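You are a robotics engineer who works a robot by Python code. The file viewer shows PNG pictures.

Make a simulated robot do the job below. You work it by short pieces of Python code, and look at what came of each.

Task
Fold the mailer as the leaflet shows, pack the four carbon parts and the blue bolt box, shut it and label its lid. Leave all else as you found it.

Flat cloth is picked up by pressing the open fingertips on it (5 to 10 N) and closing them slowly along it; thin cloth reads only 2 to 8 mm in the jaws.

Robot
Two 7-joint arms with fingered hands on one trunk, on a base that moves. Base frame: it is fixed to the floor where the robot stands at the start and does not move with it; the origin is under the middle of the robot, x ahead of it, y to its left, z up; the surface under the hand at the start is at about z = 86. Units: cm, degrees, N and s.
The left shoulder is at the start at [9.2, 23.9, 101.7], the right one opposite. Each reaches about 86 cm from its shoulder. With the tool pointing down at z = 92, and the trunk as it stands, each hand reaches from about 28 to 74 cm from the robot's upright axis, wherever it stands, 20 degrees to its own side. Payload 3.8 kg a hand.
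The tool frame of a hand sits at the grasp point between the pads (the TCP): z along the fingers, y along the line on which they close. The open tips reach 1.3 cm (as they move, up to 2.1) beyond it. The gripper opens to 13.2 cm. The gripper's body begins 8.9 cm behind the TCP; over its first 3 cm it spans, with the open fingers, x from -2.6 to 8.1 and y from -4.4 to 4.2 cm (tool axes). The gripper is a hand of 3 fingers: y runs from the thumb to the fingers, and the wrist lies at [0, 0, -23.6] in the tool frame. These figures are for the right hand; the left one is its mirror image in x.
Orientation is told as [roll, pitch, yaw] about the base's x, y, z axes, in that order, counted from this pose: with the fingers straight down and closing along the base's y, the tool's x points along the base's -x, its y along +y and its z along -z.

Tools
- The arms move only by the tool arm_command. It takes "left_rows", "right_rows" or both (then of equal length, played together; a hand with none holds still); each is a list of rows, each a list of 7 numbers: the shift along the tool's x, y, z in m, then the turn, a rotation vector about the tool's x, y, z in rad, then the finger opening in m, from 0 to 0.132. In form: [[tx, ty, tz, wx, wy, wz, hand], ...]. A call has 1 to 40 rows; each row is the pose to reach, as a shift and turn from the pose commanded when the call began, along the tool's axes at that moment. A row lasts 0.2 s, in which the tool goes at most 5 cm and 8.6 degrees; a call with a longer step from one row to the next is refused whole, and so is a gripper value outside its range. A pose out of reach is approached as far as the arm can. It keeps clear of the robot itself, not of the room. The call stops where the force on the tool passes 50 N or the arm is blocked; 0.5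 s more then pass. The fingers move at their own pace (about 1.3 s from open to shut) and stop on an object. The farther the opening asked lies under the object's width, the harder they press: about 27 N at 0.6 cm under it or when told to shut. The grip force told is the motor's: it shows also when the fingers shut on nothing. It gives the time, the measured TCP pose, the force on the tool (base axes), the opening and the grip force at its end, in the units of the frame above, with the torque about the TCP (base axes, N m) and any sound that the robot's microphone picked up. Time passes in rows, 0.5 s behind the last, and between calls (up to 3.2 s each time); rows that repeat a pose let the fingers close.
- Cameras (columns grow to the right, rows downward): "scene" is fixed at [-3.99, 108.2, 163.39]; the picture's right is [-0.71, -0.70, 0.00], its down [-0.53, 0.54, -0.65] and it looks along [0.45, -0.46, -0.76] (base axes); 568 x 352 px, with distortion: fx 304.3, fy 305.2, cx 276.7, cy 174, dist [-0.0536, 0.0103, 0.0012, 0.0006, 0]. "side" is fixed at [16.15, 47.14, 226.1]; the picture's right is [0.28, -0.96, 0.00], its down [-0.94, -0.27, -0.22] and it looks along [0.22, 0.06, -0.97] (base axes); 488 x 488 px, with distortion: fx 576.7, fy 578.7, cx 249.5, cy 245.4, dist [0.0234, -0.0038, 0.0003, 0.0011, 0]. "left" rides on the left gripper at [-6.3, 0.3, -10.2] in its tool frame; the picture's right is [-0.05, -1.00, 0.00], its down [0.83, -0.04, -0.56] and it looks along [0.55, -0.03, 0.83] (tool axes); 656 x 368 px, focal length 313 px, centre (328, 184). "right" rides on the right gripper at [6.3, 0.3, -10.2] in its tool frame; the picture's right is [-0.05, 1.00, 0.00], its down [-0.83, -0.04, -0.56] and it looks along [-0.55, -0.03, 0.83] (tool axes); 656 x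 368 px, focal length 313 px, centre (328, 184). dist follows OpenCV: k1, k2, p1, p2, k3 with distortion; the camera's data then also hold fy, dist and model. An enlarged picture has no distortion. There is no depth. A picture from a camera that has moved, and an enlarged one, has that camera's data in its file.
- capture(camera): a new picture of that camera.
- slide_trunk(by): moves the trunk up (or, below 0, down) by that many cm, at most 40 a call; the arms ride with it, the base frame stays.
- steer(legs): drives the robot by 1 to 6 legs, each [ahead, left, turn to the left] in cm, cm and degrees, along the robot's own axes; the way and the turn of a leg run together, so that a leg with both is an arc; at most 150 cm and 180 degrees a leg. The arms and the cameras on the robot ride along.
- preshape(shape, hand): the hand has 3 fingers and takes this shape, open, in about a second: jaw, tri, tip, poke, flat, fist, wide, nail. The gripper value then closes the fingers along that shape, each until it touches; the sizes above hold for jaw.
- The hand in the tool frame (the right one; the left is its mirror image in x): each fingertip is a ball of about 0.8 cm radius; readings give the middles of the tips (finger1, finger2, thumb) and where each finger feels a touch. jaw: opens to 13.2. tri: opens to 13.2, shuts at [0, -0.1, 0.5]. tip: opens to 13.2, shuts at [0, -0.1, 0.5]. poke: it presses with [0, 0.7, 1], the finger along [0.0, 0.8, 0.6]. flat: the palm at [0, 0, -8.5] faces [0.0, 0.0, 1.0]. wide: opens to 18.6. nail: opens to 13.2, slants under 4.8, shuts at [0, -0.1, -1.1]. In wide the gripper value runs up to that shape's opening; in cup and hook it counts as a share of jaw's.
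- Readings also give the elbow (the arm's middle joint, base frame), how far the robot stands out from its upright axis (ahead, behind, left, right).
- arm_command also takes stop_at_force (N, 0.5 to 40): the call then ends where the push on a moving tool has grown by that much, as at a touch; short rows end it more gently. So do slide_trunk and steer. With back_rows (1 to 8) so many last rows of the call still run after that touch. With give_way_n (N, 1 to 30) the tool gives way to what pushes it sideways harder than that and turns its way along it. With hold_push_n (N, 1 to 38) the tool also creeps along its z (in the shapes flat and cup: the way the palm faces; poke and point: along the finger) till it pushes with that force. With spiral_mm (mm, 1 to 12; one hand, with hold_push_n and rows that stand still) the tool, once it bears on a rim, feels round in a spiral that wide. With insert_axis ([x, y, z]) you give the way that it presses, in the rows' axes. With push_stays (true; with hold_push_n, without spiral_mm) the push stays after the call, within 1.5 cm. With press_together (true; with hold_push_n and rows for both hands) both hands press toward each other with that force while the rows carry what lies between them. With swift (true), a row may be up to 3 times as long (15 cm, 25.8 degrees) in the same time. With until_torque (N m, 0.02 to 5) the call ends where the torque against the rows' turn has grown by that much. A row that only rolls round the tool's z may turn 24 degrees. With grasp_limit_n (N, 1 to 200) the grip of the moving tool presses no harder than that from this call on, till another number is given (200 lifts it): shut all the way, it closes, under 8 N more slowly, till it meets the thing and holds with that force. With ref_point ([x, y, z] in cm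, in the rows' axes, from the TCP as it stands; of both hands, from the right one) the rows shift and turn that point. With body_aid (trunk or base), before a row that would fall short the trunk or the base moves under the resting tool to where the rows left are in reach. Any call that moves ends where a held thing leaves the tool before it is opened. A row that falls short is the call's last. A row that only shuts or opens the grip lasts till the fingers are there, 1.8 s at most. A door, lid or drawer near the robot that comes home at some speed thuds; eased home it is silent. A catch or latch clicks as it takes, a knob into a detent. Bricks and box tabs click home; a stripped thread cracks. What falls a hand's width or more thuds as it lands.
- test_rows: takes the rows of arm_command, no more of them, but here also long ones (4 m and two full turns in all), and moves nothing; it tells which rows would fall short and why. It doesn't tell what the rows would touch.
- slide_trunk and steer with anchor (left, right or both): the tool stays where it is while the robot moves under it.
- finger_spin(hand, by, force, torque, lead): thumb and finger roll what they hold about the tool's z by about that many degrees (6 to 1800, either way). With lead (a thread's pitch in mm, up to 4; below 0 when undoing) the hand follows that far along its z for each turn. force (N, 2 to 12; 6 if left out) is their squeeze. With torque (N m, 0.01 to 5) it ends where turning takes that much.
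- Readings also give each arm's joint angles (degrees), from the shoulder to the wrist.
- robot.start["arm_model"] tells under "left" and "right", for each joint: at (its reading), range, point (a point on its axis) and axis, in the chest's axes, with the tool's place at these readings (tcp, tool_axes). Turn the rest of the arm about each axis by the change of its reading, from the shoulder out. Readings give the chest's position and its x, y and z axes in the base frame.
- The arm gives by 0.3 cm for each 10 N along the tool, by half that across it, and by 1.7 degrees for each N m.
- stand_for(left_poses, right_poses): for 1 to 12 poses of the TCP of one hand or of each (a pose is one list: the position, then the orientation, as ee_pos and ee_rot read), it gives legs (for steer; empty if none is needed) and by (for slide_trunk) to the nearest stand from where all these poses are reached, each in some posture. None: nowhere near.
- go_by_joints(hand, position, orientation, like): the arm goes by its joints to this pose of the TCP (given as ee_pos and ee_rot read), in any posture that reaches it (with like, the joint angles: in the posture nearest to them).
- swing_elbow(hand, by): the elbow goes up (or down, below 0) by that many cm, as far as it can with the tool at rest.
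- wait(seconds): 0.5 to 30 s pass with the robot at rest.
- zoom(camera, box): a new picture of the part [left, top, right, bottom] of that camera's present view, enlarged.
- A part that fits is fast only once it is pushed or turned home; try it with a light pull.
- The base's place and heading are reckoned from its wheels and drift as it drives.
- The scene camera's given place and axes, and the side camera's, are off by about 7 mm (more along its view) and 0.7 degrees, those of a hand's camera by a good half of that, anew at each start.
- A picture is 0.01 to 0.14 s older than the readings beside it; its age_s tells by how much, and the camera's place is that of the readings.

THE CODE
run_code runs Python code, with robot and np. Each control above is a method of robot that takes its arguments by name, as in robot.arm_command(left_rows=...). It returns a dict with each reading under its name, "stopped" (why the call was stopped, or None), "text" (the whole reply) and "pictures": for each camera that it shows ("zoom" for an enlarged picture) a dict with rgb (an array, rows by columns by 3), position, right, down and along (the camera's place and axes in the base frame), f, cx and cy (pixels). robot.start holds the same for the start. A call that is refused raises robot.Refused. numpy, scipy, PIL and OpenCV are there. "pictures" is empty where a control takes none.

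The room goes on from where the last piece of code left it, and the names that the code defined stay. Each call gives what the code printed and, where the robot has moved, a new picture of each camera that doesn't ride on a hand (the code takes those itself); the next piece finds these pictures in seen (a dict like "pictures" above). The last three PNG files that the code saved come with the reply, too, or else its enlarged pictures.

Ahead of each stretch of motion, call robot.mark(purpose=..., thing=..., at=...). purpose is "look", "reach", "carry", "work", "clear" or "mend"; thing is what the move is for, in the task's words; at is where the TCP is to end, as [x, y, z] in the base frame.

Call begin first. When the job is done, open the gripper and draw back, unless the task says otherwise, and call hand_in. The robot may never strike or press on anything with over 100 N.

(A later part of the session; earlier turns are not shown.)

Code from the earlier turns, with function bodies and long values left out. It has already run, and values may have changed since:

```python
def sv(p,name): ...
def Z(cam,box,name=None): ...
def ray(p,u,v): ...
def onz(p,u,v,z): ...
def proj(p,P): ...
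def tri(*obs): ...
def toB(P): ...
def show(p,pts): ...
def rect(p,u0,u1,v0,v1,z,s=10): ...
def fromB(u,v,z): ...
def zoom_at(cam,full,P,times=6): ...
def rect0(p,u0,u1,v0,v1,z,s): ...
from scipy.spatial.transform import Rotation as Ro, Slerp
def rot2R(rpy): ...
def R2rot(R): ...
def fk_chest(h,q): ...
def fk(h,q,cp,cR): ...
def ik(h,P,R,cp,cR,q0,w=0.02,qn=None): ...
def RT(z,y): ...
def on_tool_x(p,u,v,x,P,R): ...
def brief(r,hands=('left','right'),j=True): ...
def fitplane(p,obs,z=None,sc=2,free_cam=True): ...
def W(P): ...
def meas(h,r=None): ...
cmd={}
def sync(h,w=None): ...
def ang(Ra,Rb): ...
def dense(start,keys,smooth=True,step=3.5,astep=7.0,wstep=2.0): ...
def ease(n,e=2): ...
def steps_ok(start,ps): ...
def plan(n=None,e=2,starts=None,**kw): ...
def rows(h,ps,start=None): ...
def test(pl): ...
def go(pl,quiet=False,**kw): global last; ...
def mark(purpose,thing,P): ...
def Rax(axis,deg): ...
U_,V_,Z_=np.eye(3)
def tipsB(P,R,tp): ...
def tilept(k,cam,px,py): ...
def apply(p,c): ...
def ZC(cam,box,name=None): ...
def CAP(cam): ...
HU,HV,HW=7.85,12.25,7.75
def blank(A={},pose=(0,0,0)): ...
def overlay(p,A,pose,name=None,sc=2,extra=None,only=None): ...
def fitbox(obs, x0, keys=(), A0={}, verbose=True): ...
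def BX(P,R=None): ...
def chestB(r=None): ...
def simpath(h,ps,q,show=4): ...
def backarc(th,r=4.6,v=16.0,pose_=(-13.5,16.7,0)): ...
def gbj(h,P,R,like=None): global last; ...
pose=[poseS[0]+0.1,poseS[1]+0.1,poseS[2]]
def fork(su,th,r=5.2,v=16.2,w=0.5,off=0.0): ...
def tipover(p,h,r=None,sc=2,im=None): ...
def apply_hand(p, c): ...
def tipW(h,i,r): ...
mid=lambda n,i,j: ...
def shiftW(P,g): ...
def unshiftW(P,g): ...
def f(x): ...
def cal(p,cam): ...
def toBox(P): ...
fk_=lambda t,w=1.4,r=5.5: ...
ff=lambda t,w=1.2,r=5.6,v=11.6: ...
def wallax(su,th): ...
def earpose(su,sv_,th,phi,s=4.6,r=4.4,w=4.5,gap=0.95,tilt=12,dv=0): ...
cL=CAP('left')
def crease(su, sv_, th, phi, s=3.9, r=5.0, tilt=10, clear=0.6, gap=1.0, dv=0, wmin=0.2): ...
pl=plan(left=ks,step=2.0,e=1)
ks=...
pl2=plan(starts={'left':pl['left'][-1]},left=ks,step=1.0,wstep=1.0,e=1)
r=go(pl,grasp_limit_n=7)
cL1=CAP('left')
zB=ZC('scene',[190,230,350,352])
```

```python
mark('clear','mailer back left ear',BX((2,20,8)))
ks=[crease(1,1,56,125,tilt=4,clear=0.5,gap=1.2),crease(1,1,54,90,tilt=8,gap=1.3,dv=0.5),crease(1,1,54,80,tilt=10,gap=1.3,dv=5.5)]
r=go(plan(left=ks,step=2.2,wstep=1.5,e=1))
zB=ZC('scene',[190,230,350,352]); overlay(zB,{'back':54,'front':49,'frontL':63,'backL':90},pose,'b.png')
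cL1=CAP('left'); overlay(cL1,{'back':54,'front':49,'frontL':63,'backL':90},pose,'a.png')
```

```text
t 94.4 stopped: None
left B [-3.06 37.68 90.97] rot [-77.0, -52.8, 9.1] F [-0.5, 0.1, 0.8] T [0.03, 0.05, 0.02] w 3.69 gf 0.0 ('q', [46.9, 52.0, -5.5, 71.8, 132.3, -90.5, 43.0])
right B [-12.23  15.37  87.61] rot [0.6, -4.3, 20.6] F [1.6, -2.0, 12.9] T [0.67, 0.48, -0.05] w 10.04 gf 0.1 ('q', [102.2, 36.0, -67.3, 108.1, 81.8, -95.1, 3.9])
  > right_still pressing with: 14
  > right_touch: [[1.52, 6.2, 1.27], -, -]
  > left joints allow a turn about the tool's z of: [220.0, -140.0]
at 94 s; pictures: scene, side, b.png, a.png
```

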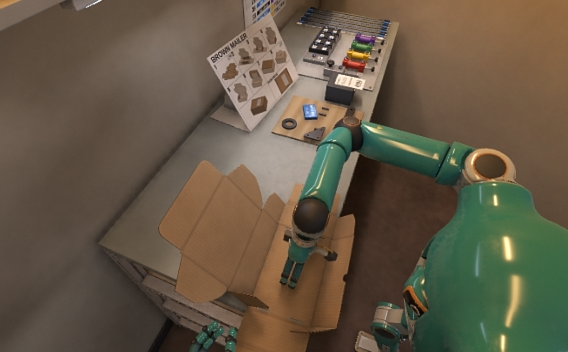

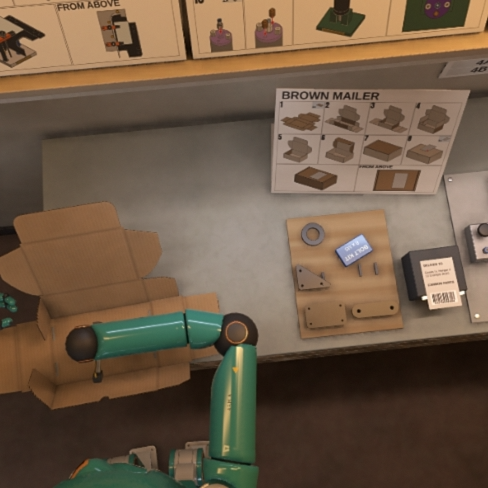

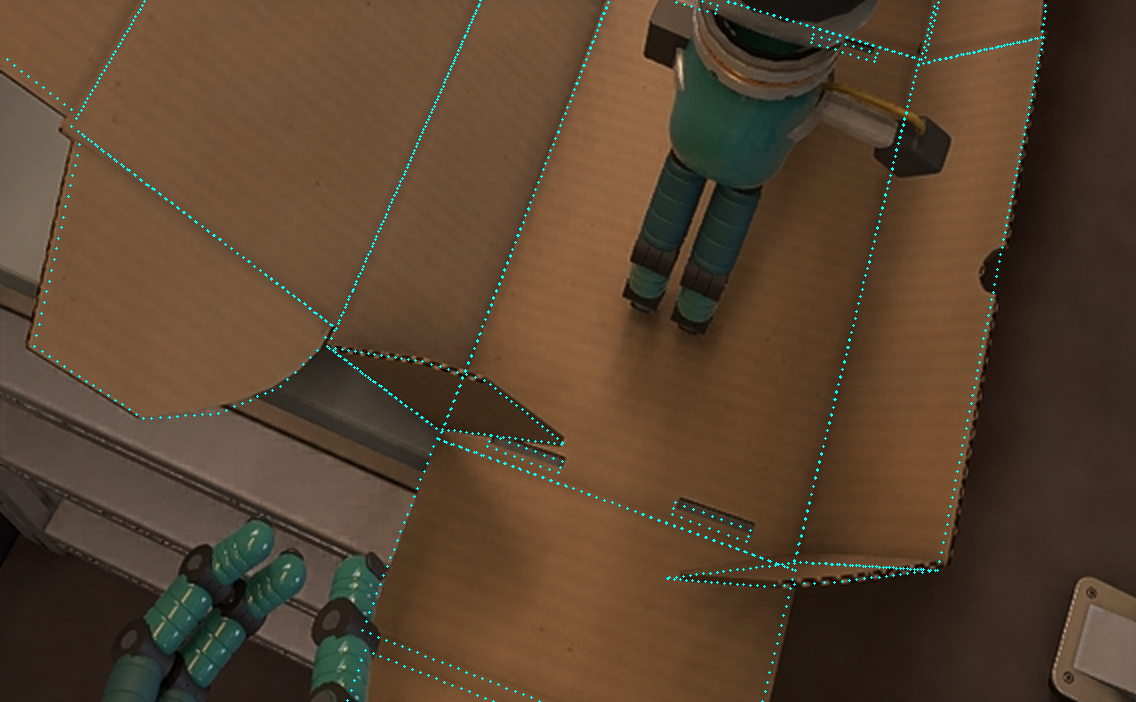

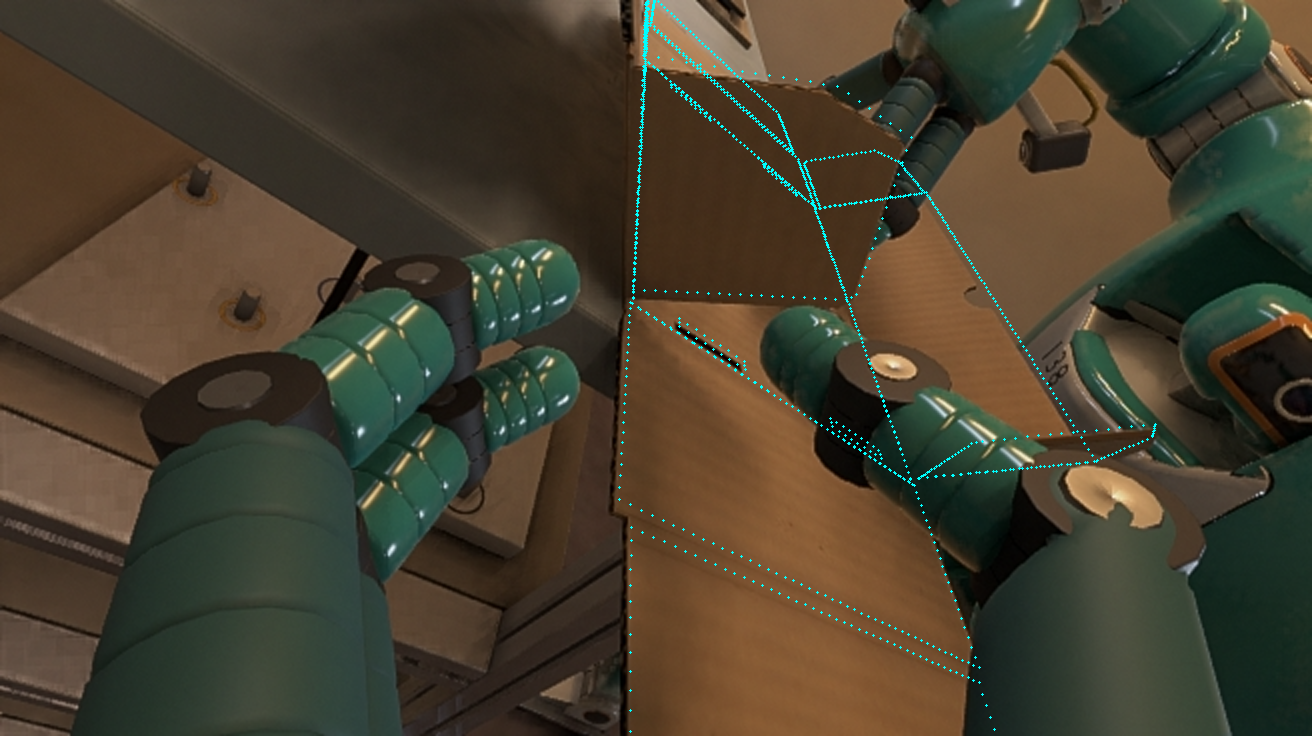

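```python
sync('left',3.7)
mark('work','mailer front left ear',crease(-1,1,53,168,tilt=4,clear=0)[0])
ks=[(*BX((0,22,6.5),RT((0,-1,-0.18),(1,0,0))),3.7),crease(-1,1,49,70,s=4.2,dv=5.5,tilt=10),crease(-1,1,49,65,s=4.2,dv=1.0,tilt=10)]
pl=plan(left=ks,step=3.0,e=1)
ks=[crease(-1,1,49,90,s=4.0,tilt=8),crease(-1,1,48,120,tilt=6,clear=0.5),crease(-1,1,50,145,tilt=5,clear=0.1),crease(-1,1,53,168,tilt=4,clear=0)]
pl2=plan(starts={'left':pl['left'][-1]},left=ks,step=1.0,wstep=1.0,e=1)
pl['left']+=pl2['left']+[pl2['left'][-1]]*3; test(pl)
r=go(pl,grasp_limit_n=7); print(r['left_fingertips'])
cL1=CAP('left'); overlay(cL1,{'back':54,'front':53,'frontL':165,'backL':90},pose,'a.png')
mark('clear','mailer front left ear',BX((-4,22,6)))
ks=[crease(-1,1,50,125,tilt=6,clear=0.5,gap=1.2),crease(-1,1,49,90,tilt=8,gap=1.3,dv=0.5),crease(-1,1,49,80,tilt=10,gap=1.3,dv=3.5),(*BX((1.5,18.5,4.5),RT((0.15,-1,-0.2),(1,0.15,0.1))),11)]
r=go(plan(left=ks,step=2.4,wstep=1.8,e=1))
r=last=robot.preshape(shape='wide',hand='left'); brief(r); print(r['left_fingertips']); sync('left',18.6)
zB=ZC('scene',[190,230,350,352]); overlay(zB,{'back':54,'front':49,'frontL':90,'backL':90},pose,'b.png')
cL=CAP('left'); overlay(cL,{'back':54,'front':49,'frontL':90,'backL':90},pose,'c.png')
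```

```text
26 rows: every row is in reach
left fingertips at the last pose, as now bent (base frame): [[3.8, 86.4, 92.8], [5.0, 87.2, 90.8], [0.6, 85.1, 88.7]]
t 100.0 stopped: None
left B [-22.97  25.44  90.28] rot [85.0, -52.9, -148.4] F [-0.3, -0.6, 0.1] T [0.0, 0.01, -0.01] w 1.97 gf 6.9 ('q', [8.2, 28.1, 10.2, 129.2, 111.0, -73.9, -11.0])
right B [-12.24  15.39  87.64] rot [0.6, -4.3, 20.6] F [1.8, -2.0, 15.2] T [0.63, 0.48, -0.04] w 10.13 gf 0.1 ('q', [102.4, 35.9, -67.3, 108.1, 81.9, -95.2, 4.0])
  > left_mean force: [-0.63, 0.43, 0.01]
  > left_touch: [[-1.05, 0.68, 0.68], [1.2, 0.82, 0.64], [0.09, -0.68, 0.27]]
  > right_mean force: [2.12, -0.76, 14.79]
  > right_still pressing with: 14
  > right_touch: [[1.58, 6.15, 1.42], -, [0.46, -6.5, 1.32]]
  > left joints allow a turn about the tool's z of: [170.0, -230.0]
[[-1.21, 1.39, 0.43], [1.15, 1.4, 0.41], [0.02, -1.38, 0.14]]
t 103.6 stopped: None
left B [-11.39  35.75  90.71] rot [25.7, -77.5, -82.5] F [0.0, -0.1, 0.6] T [-0.01, -0.02, -0.03] w 10.01 gf 0.0 ('q', [19.9, 46.7, 13.4, 108.7, 119.7, -72.9, 18.2])
right B [-12.25  15.39  87.63] rot [0.4, -4.1, 20.6] F [2.3, -1.8, 14.6] T [0.52, 0.39, -0.06] w 10.09 gf 0.1 ('q', [102.4, 35.8, -67.3, 108.0, 81.9, -95.3, 4.0])
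  > right_still pressing with: 14
  > right_touch: [[1.65, 6.22, 1.31], -, [0.47, -6.51, 1.32]]
  > left joints allow a turn about the tool's z of: [200.0, -180.0]
t 104.7 stopped: None
left B [-11.39  35.74  90.67] rot [26.4, -77.5, -82.9] F [0.6, -0.8, 0.0] T [0.04, 0.02, -0.01] w 18.51 gf 0.1 ('q', [19.8, 46.7, 13.4, 108.8, 119.6, -72.8, 18.1])
right B [-12.24  15.39  87.61] rot [0.6, -4.2, 20.6] F [1.9, -0.6, 14.2] T [0.48, 0.36, -0.06] w 10.06 gf 0.0 ('q', [102.3, 35.9, -67.3, 108.1, 81.8, -95.2, 4.0])
  > right_still pressing with: 14
  > right_touch: [[1.6, 6.22, 1.39], -, [0.49, -6.48, 1.37]]
[[-1.21, 9.99, -1.09], [1.22, 10.19, -1.27], [0.02, -10.09, -1.52]]
at 105 s; pictures: scene, side, a.png, b.png, c.png
```

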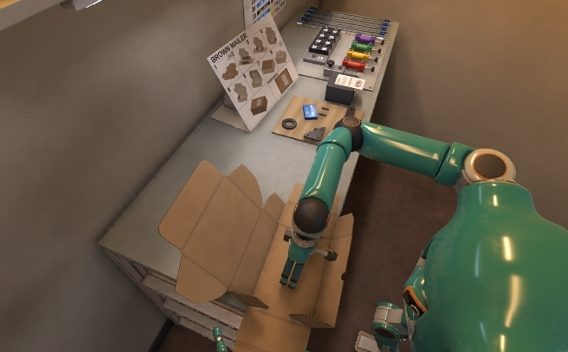

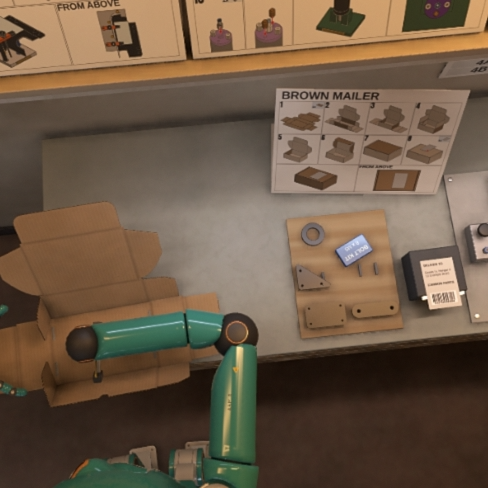

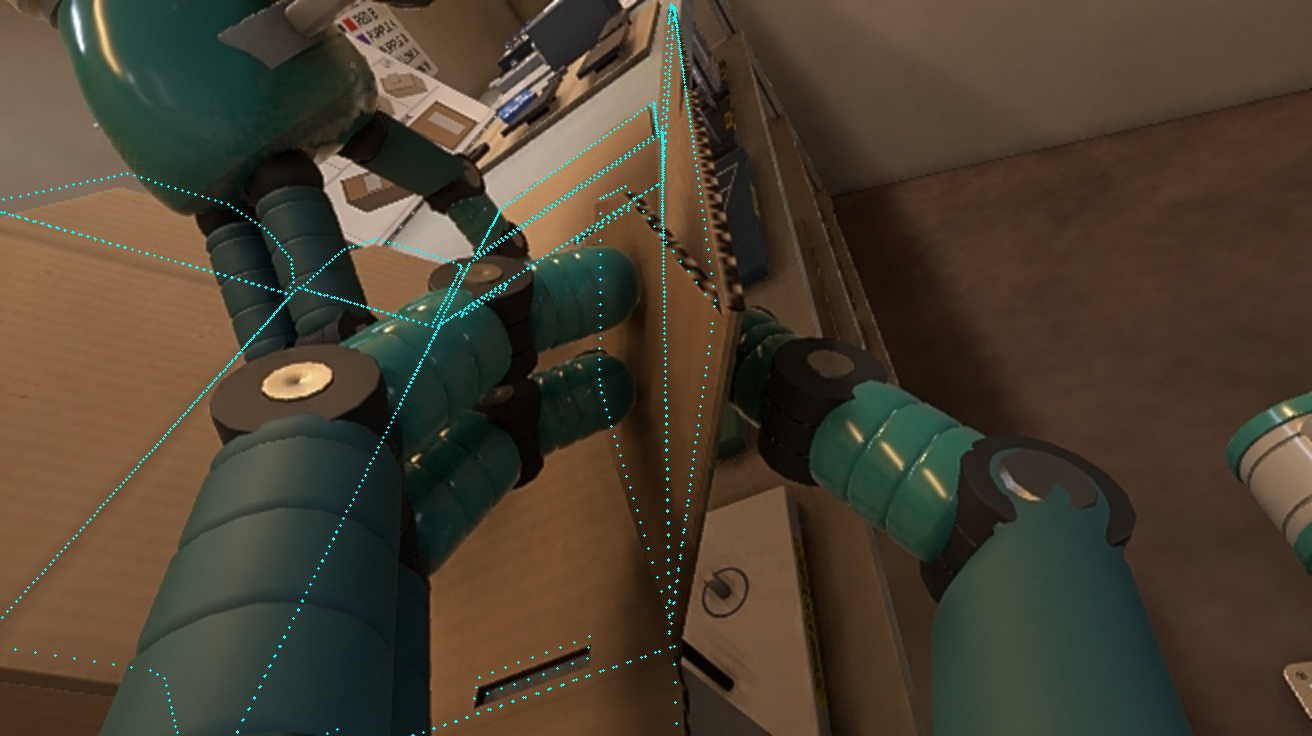

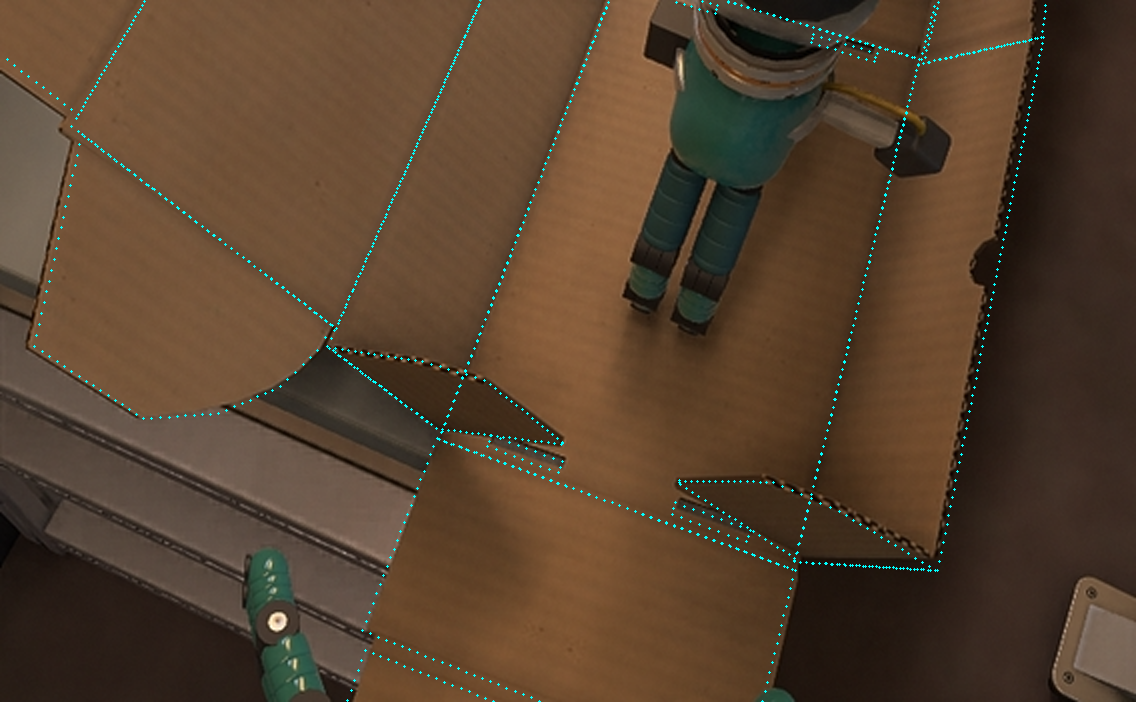

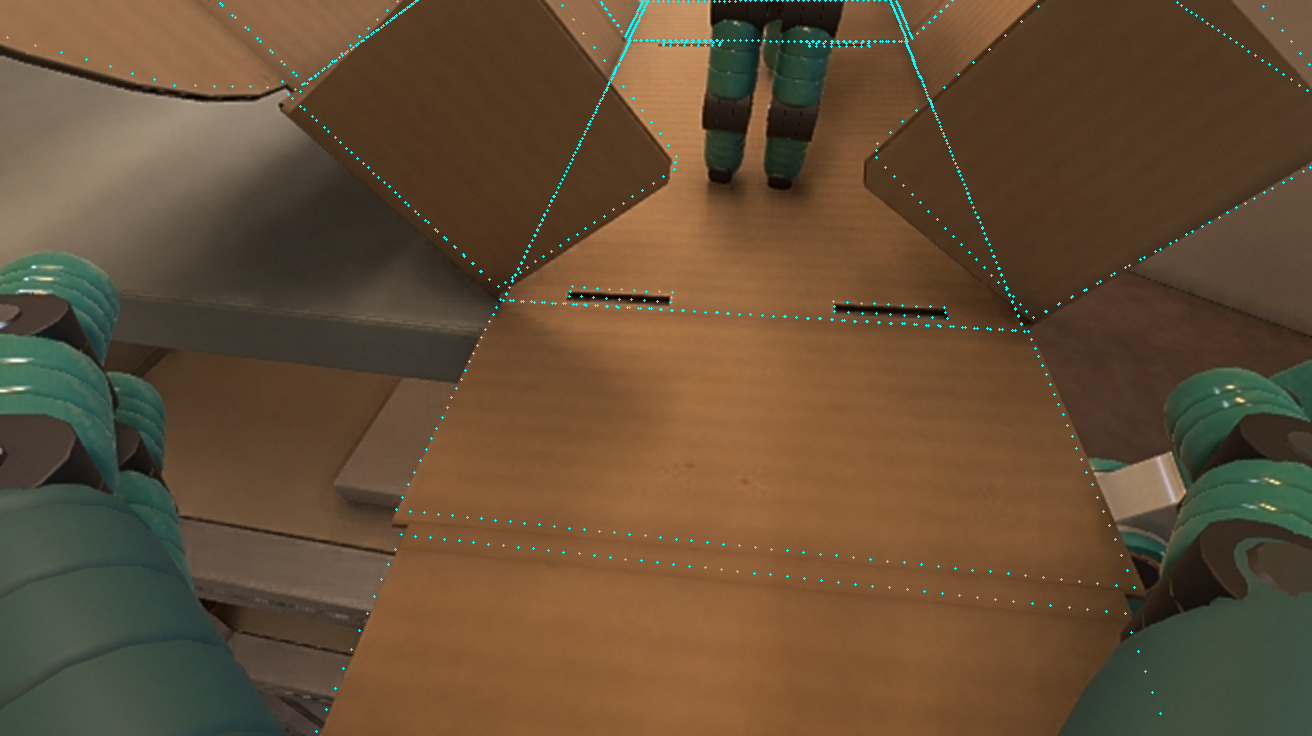

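```python
def wide(F,yaw,roll,w=18.6,tilt=14,zt=None,sv_=1):
    # F: middle of the two fingertips (box frame); yaw>0: the fingers lead
    zt=np.interp(w,[13.2,16,18.6],[0.5,-0.2,-1.2]) if zt is None else zt
    R=RT((0,-sv_*np.cos(np.radians(tilt)),-np.sin(np.radians(tilt))),(1,0,0))
    R=Rax(Z_,-sv_*yaw)@Rax(V_,-roll)@R
    P=np.array(F,float)-R@np.array([0,w/2+0.8,zt])
    return [*BX(P,R),w]
k1=wide((12.9,15.0,3.2),14,3); k2=wide((12.8,10.3,3.2),14,3); k3=wide((9.0,10.3,3.3),13,4); k4=wide((8.9,10.2,3.3),0,4.5); k5=wide((8.85,10.2,4.6),0,0,w=16.1)
for k in (k1,k2,k3,k4,k5): print(toBox(k[0]),[toBox(k[0]+k[1]@np.array(t)) for t in ([0,k[2]/2+.8,-1.2],[0,-k[2]/2-.9,-1.4])])
mark('reach','mailer front and back walls',k5[0])
pl=plan(left=[k1,k2,k3,k4],step=1.6,astep=4.5,e=1); test(pl)
r=go(pl,grasp_limit_n=14)
cL=CAP('left'); overlay(cL,{'back':88,'front':52,'frontL':90,'backL':90},pose,'a.png')
```

```text
[ 2.85 16.31  2.38] [array([12.9, 15. ,  3.2]), array([-6.73, 20.09,  2.19])]
[ 2.75 11.61  2.38] [array([12.8, 10.3,  3.2]), array([-6.83, 15.39,  2.19])]
[-1.06 11.43  2.31] [array([ 9. , 10.3,  3.3]), array([-10.69,  15.05,   1.93])]
[-1.15  9.04  2.22] [array([ 8.9, 10.2,  3.3]), array([-11.34,  10.39,   1.76])]
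[-0.    9.97  4.54] [array([ 8.85, 11.13,  4.83]), array([-8.95, 11.33,  4.88])]
15 rows: every row is in reach
left fingertips at the last pose, as now bent (base frame): [[19.1, 95.6, 90.6], [19.2, 96.3, 88.3], [0.7, 87.6, 88.0]]
t 108.1 stopped: None
left B [-13.54  26.63  88.48] rot [17.4, -76.0, -80.8] F [1.5, 8.3, 0.0] T [-0.19, 0.03, 0.29] w 18.51 gf 0.0 ('q', [24.8, 42.7, 1.1, 115.1, 110.5, -68.8, 23.9])
right B [-12.43  15.32  87.61] rot [0.6, -4.0, 21.0] F [-0.9, -2.5, 15.3] T [0.69, 0.5, 0.16] w 10.06 gf 0.1 ('q', [102.3, 36.0, -67.3, 108.2, 82.0, -95.2, 3.7])
  > left_touch: [[-1.33, 8.84, -2.7], [0.96, 8.75, -2.14], [-0.41, -9.22, -2.29]]
  > right_still pressing with: 14
  > right_touch: [[1.58, 6.22, 1.28], -, -]
  > left joints allow a turn about the tool's z of: [200.0, -190.0]
at 108 s; pictures: scene, side, a.png
```

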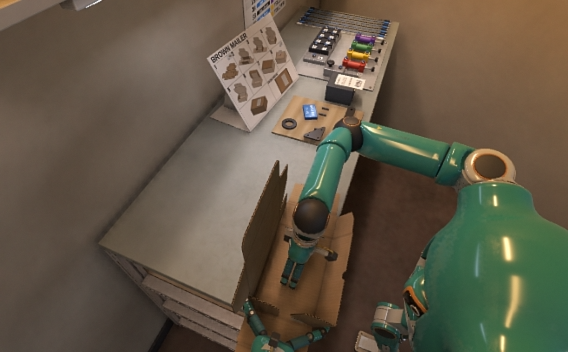

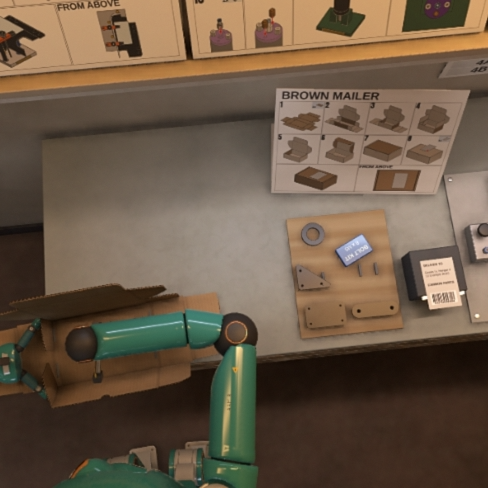

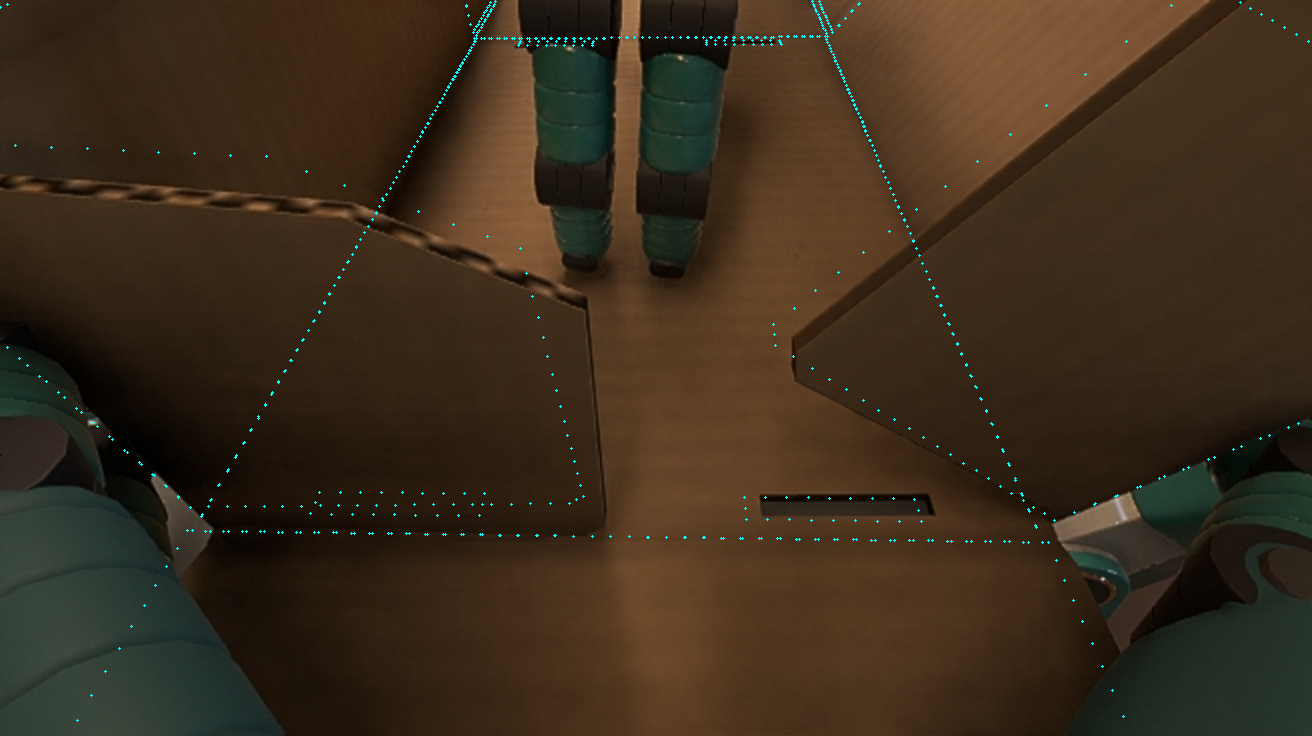

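```python
pose[0]-=0.2
k45=wide((9.0,10.7,3.9),0,2.5,w=17.6); k5=wide((8.9,10.7,4.6),0,0,w=16.2)
mark('work','mailer front and back walls',k5[0])
pl=plan(left=[k45,k5],step=0.7,wstep=0.6,e=1); pl['left']+=[k5]*3
r=go(pl); print(r['left_fingertips'])
A={'back':89,'front':88,'frontL':90,'backL':90}
cL=CAP('left'); overlay(cL,A,pose,'a.png')
zB=ZC('scene',[190,170,370,352]); overlay(zB,A,pose,'b.png')
zA=ZC('side',[0,240,240,480]); overlay(zA,A,pose,'c.png')
```

```text
t 110.4 stopped: None
left B [-12.65  27.88  90.89] rot [-0.2, -76.3, -64.6] F [-0.6, 6.1, -0.9] T [0.0, 0.03, -0.17] w 16.39 gf 13.6 ('q', [28.0, 45.8, 2.5, 113.3, 114.5, -71.3, 29.3])
right B [-12.38  15.17  87.69] rot [0.8, -3.9, 21.1] F [0.0, -3.6, 15.0] T [0.69, 0.54, 0.16] w 10.21 gf 0.1 ('q', [102.2, 36.1, -67.1, 108.3, 82.1, -95.1, 3.5])
  > left_mean force: [-1.51, 2.59, -2.04]
  > left_touch: [[-1.17, 7.71, -1.46], [1.08, 7.75, -0.92], [0.0, -8.14, -0.67]]
  > right_mean force: [-0.66, -3.49, 14.62]
  > right_still pressing with: 14
  > right_touch: [[1.59, 6.28, 1.46], -, [0.45, -6.69, 1.32]]
  > left joints allow a turn about the tool's z of: [210.0, -180.0]
[[-1.23, 8.45, -0.27], [1.18, 8.45, -0.22], [-0.04, -8.81, -0.45]]
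at 110 s; pictures: scene, side, a.png, b.png, c.png
```

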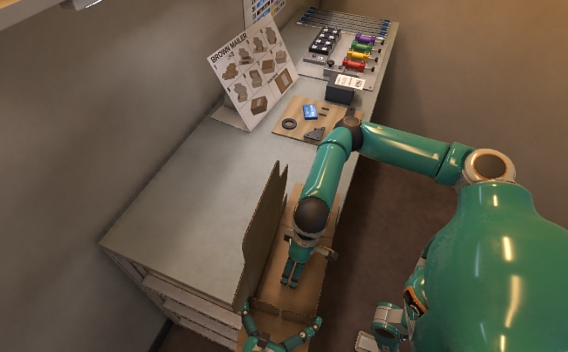

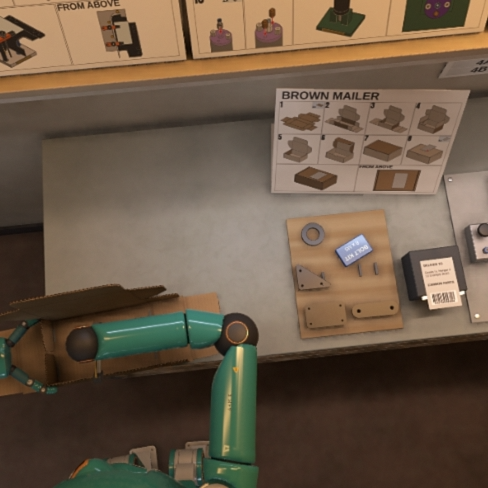

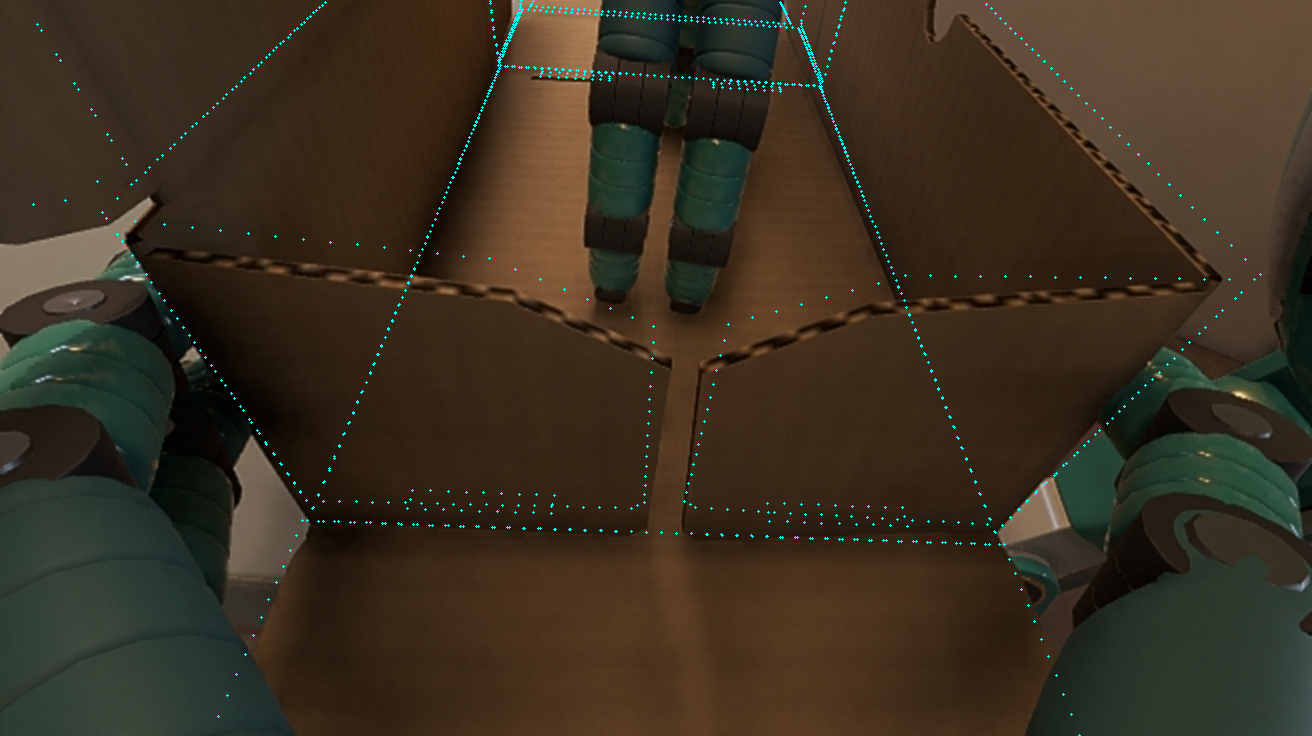

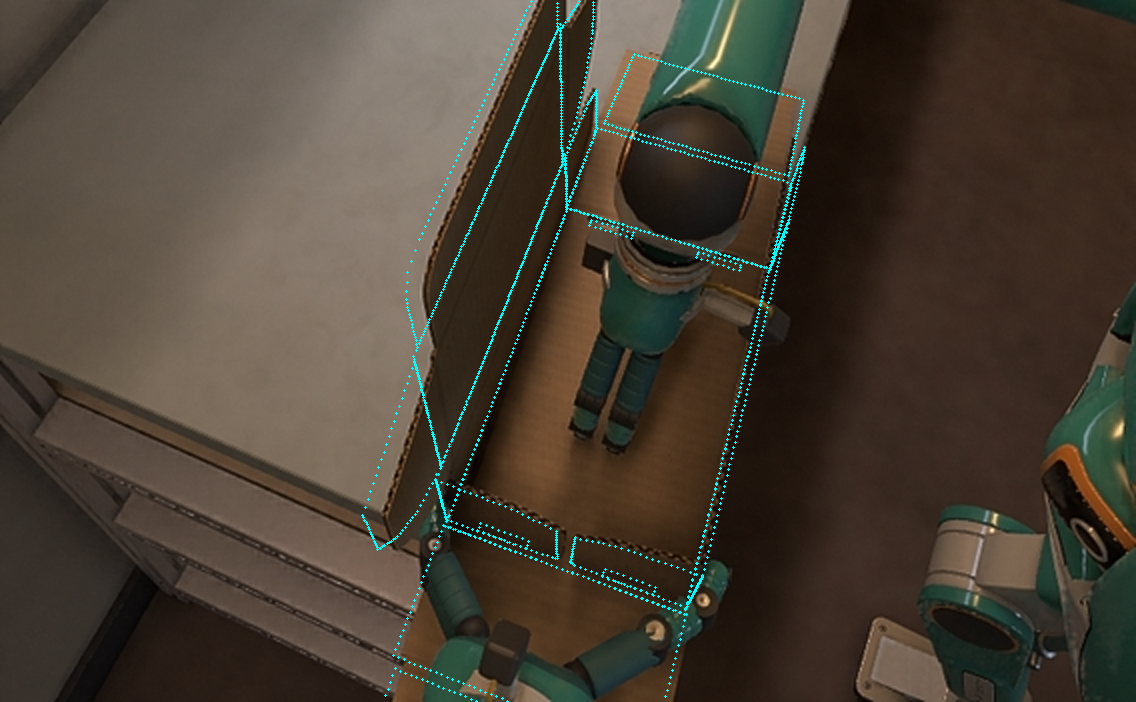

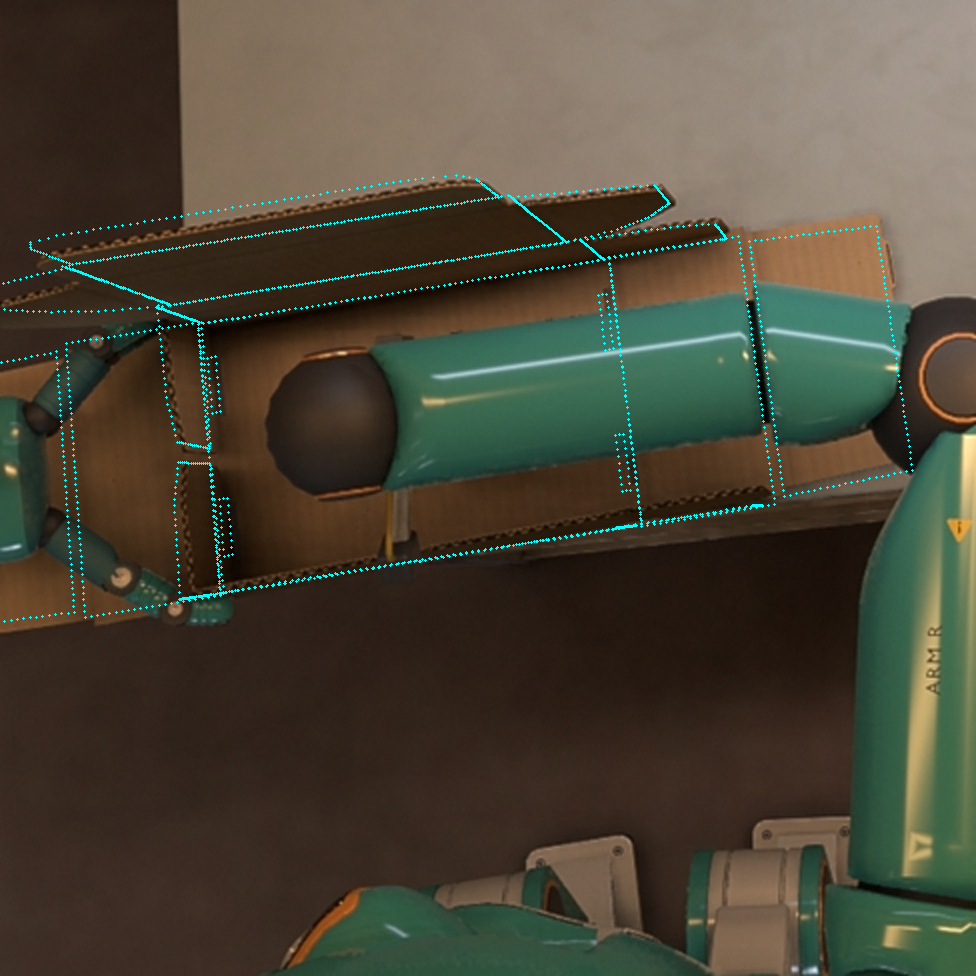

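```python
pose=[pose[0],pose[1],4.5]
gripL=[toBox(cmd['left'][0]),Rax(Z_,-pose[2])@cmd['left'][1]]
Pm,Rm=meas('right'); cmd['right']=[Pm-[0,0,0.55],Rm,10]
k_up=[Pm+[0,-1.5,2.5],Rm,9]
pose=[-14.2,17.0,-0.5]
Lk=[*BX(*gripL),16.2]
RRh=RT((0,1,-0.2),(1,0,0))
mark('reach','mailer back right ear',crease(1,-1,91,0,s=4.6,gap=1.6)[0])
r=go(plan(right=[k_up],e=1,step=1.5),quiet=True); sync('right',9)
slp=Slerp([0,1],Ro.from_matrix([cmd['right'][1],RRh]))
ks=[[BX((0,-14,6)),slp(0.15).as_matrix(),7],[BX((0.5,-23,7)),slp(0.6).as_matrix(),3],[BX((6,-24.5,5.6)),slp(0.95).as_matrix(),1],crease(1,-1,91,0,s=4.6,r=4.8,gap=1.9,dv=6.0)]
pl=plan(right=ks,left=[Lk],step=3.2); test(pl); simpath('right',pl['right'],np.array(last['right_joint angles']),5)
```

```text
21 rows: every row is in reach
left fingertips at the last pose, as now bent (base frame): [[17.9, 94.6, 91.9], [17.6, 95.1, 89.6], [1.2, 89.1, 90.9]]
right fingertips at the last pose, as now bent (base frame): [[36.5, 67.1, 92.1], [36.6, 66.6, 89.8], [27.0, 62.9, 90.9]]
0 [-12.6  12.6  90.3] [119.  45. -83. 112.  95. -81.   4.] 0.0 elbow [-16. -17. 118.]
5 [-14.3   0.7  92.5] [105.  74. -73. 119. 111. -77.  -5.] 0.0 elbow [-25. -32. 116.]
10 [-14.   -5.2  93.2] [ 68.  81. -39. 108. 128. -80.  -8.] 0.0 elbow [-32. -38. 109.]
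15 [-11.6  -7.2  92.6] [ 42.  64.  -8.  97. 129. -86.   5.] 0.0 elbow [-36. -37.  97.]
20 [-3.8 -6.1 91.1] [ 44.  47.  -1.  82. 124. -86.  14.] 0.0 elbow [-34. -30.  90.]
at 112 s; pictures: scene, side
```

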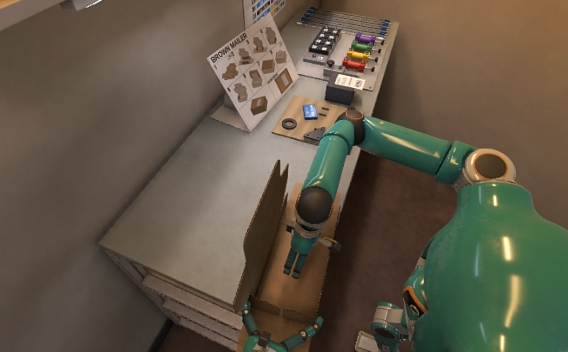

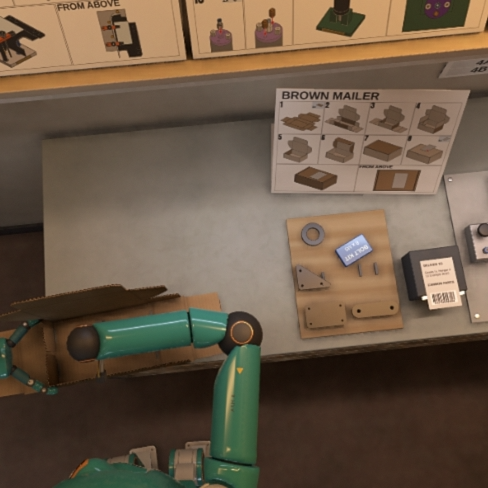

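```python
print(last['left_elbow'],last['right_elbow'])
RRh=RT((0,1,-0.42),(1,0,0)); slp=Slerp([0,1],Ro.from_matrix([cmd['right'][1],RRh]))
ks=[[BX((0,-14,6)),slp(0.15).as_matrix(),7],[BX((0.5,-23,7)),slp(0.6).as_matrix(),3],[BX((6,-24,5.6)),slp(0.95).as_matrix(),1],crease(1,-1,91,0,s=4.6,r=4.6,gap=1.9,dv=5.3,tilt=22)]
pl=plan(right=ks,left=[Lk],step=3.2)
r=go(pl); print(toB(np.array(r['right_elbow'])))
A={'back':91,'front':91,'frontL':90,'backL':90}
c=CAP('right'); overlay(c,A,pose,'a.png')
zB=ZC('scene',[190,150,390,352]); overlay(zB,A,pose,'b.png')
zA=ZC('side',[0,240,240,480]); overlay(zA,A,pose,'c.png')
```

```text
[-27.32, 111.77, 87.17] [24.82, 51.54, 109.99]
  resync left off by [ 0.    0.07 -0.15] 0.4
  resync right off by [-3.67 -1.54  0.46] 4.8
t 116.0 stopped: stopped in row 20 (left hand): the held thing left the tool; the commanded pose is now the measured one
left B [-13.87  27.49  90.63] rot [-0.5, -75.8, -68.7] F [0.3, 1.1, -0.7] T [-0.02, 0.0, 0.02] w 16.34 gf 0.0 ('q', [29.2, 45.9, 1.2, 112.4, 116.1, -74.5, 27.7])
right B [-7.45 -6.9  91.45] rot [4.3, 64.9, -60.7] F [0.4, 0.0, -0.5] T [0.01, -0.01, -0.03] w 0.02 gf 0.1 ('q', [57.2, 81.3, -41.6, 95.0, 149.5, -64.5, 0.0])
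  > left joints allow a turn about the tool's z of: [210.0, -180.0]
  > right joints allow a turn about the tool's z of: [180.0, -200.0]
  > stopped in row 20 (left hand): the held thing left the tool; the commanded pose is now the measured one
[-34.2  -38.73 106.23]
at 116 s; pictures: scene, side, a.png, b.png, c.png
```

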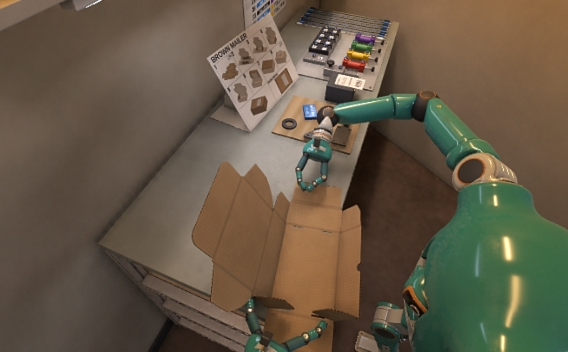

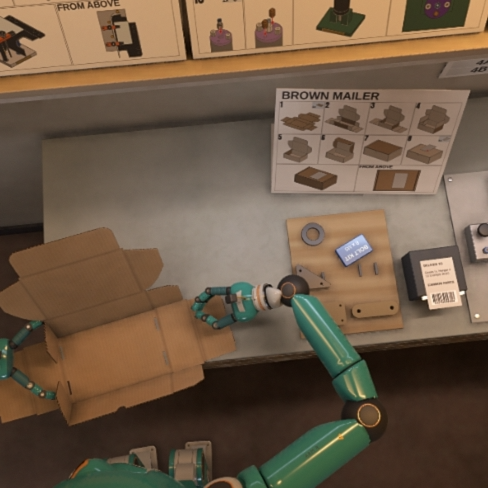

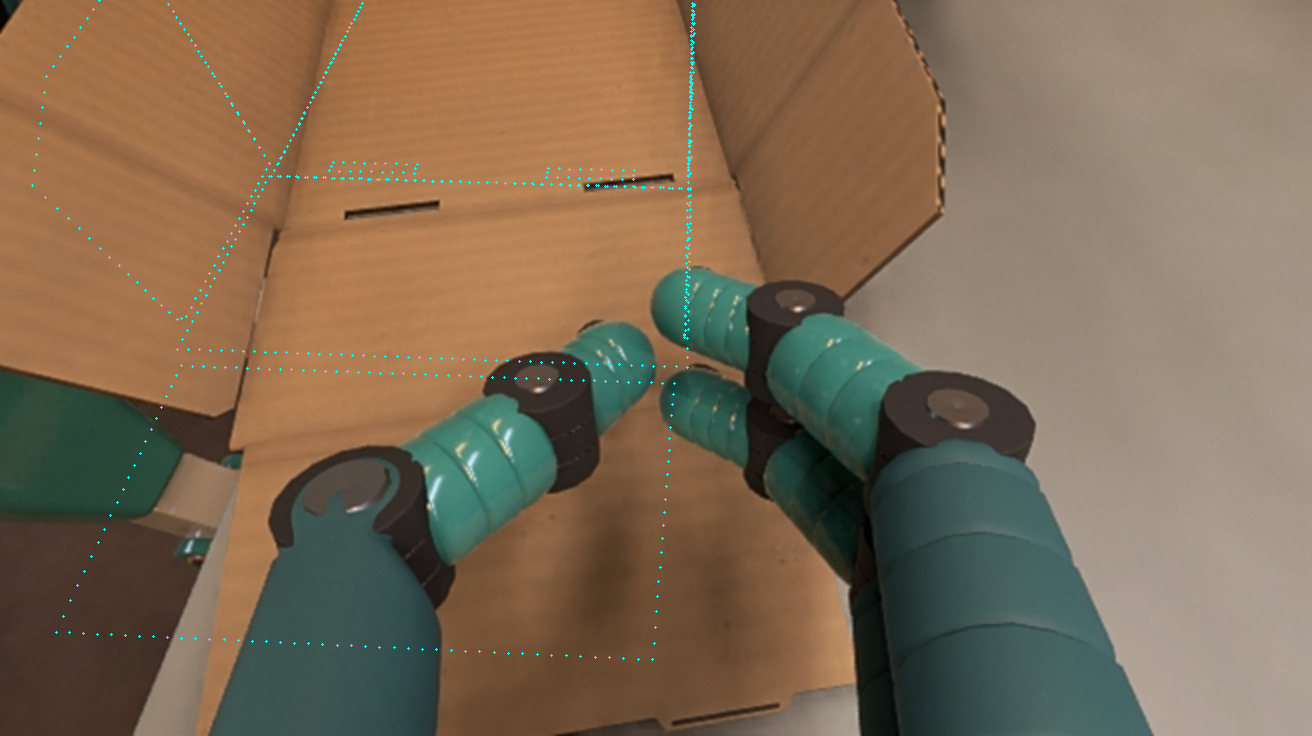

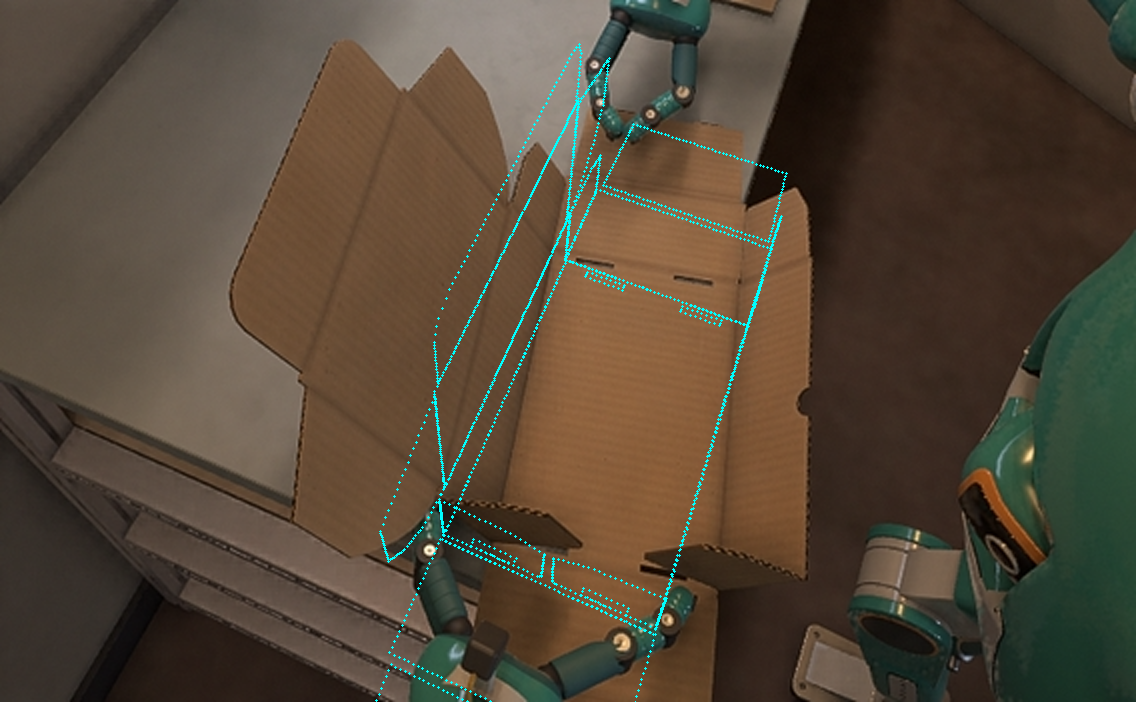

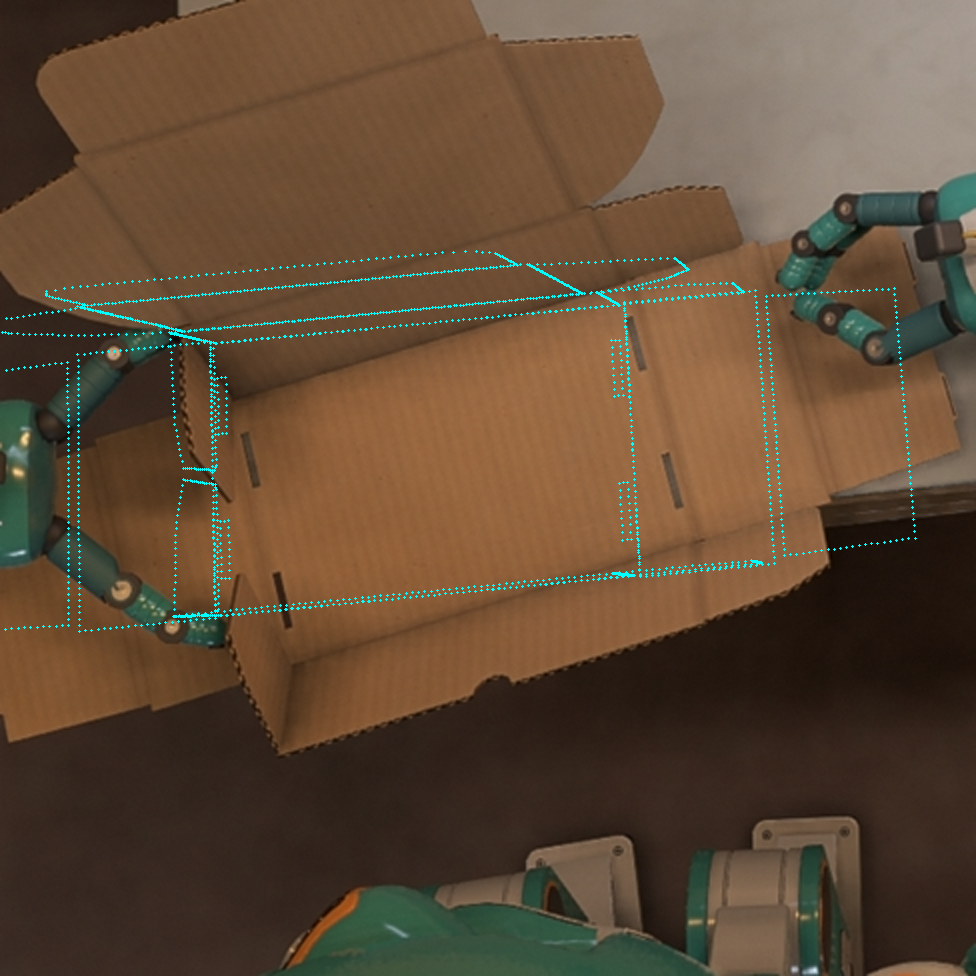

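```python
o=(1,2,.5); i_=(0,3,.5)
pose,A=fitbox([(zA,'slotL1',o,245,433,2),(zA,'slotL1',i_,257,487,2),(zA,'slotL-1',i_,277,573,2),(zA,'slotL-1',o,288,628,2),(zA,'slotR1',o,631,317,2),(zA,'slotR1',i_,642,370,2),(zA,'slotR-1',i_,666,454,2),(zA,'slotR-1',o,678,507,2),(zA,'inR',2,959,449,2),(zA,'inL',2,11,741,2),
(zA,'lid',2,497,36,2),(zA,'lid',1,76,156,2),(zA,'backR',3,724,187,2),(zA,'front',1,281,756,2),(zB,'lid',2,405,89,2),(zB,'lid',1,299,379,2),(zB,'front',1,807,578,2),(zB,'frontL',1,645,553,2),(zB,'backL',1,581,547,2)],[-14,15,11],keys=('back','lid','front','frontL','backL'),A0={'back':60,'front':52,'frontL':90,'backL':90})
pR,_=fitbox([(c,'slotR-1',o,345,214,2),(c,'slotR-1',i_,439,204,2),(c,'slotR1',i_,584,187,2),(c,'slotR1',o,673,177,2),(c,'outR',2,231,449,2)],pose)
cL=CAP('left'); overlay(cL,A,pose,'a.png'); overlay(c,A,pose,'b.png'); overlay(zB,A,pose,'c.png')
for h in ('left','right'):
    P,R=meas(h); print(h,toBox(P),[toBox(P+R@np.array(t)) for t in last[h+'_fingertips']])
```

```text
pose [-15.16  14.72  10.85] {'back': 61.5, 'front': 51.6, 'frontL': 89.3, 'backL': 87.9, 'lid': -1.0} res [1.2 1.3 1.5 2.  1.4 1.9 0.3 2.5 2.7 1.3 2.5 2.5 0.5 2.6 2.  1.1 0.7 0.6
 0.4]
pose [-15.18  15.37  10.73] {} res [ 2.4  1.4  7.5  9.6 17.6]
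left [ 3.67 12.3   4.38] [array([12.51, 10.55,  5.66]), array([12.44, 11.07,  3.3 ]), array([-4.96, 14.71,  4.5 ])]
right [  3.51 -22.68   5.2 ] [array([  4.33, -21.84,   6.08]), array([  4.36, -22.81,   3.94]), array([  2.76, -22.16,   5.  ])]
at 116 s; pictures: a.png, b.png, c.png
```

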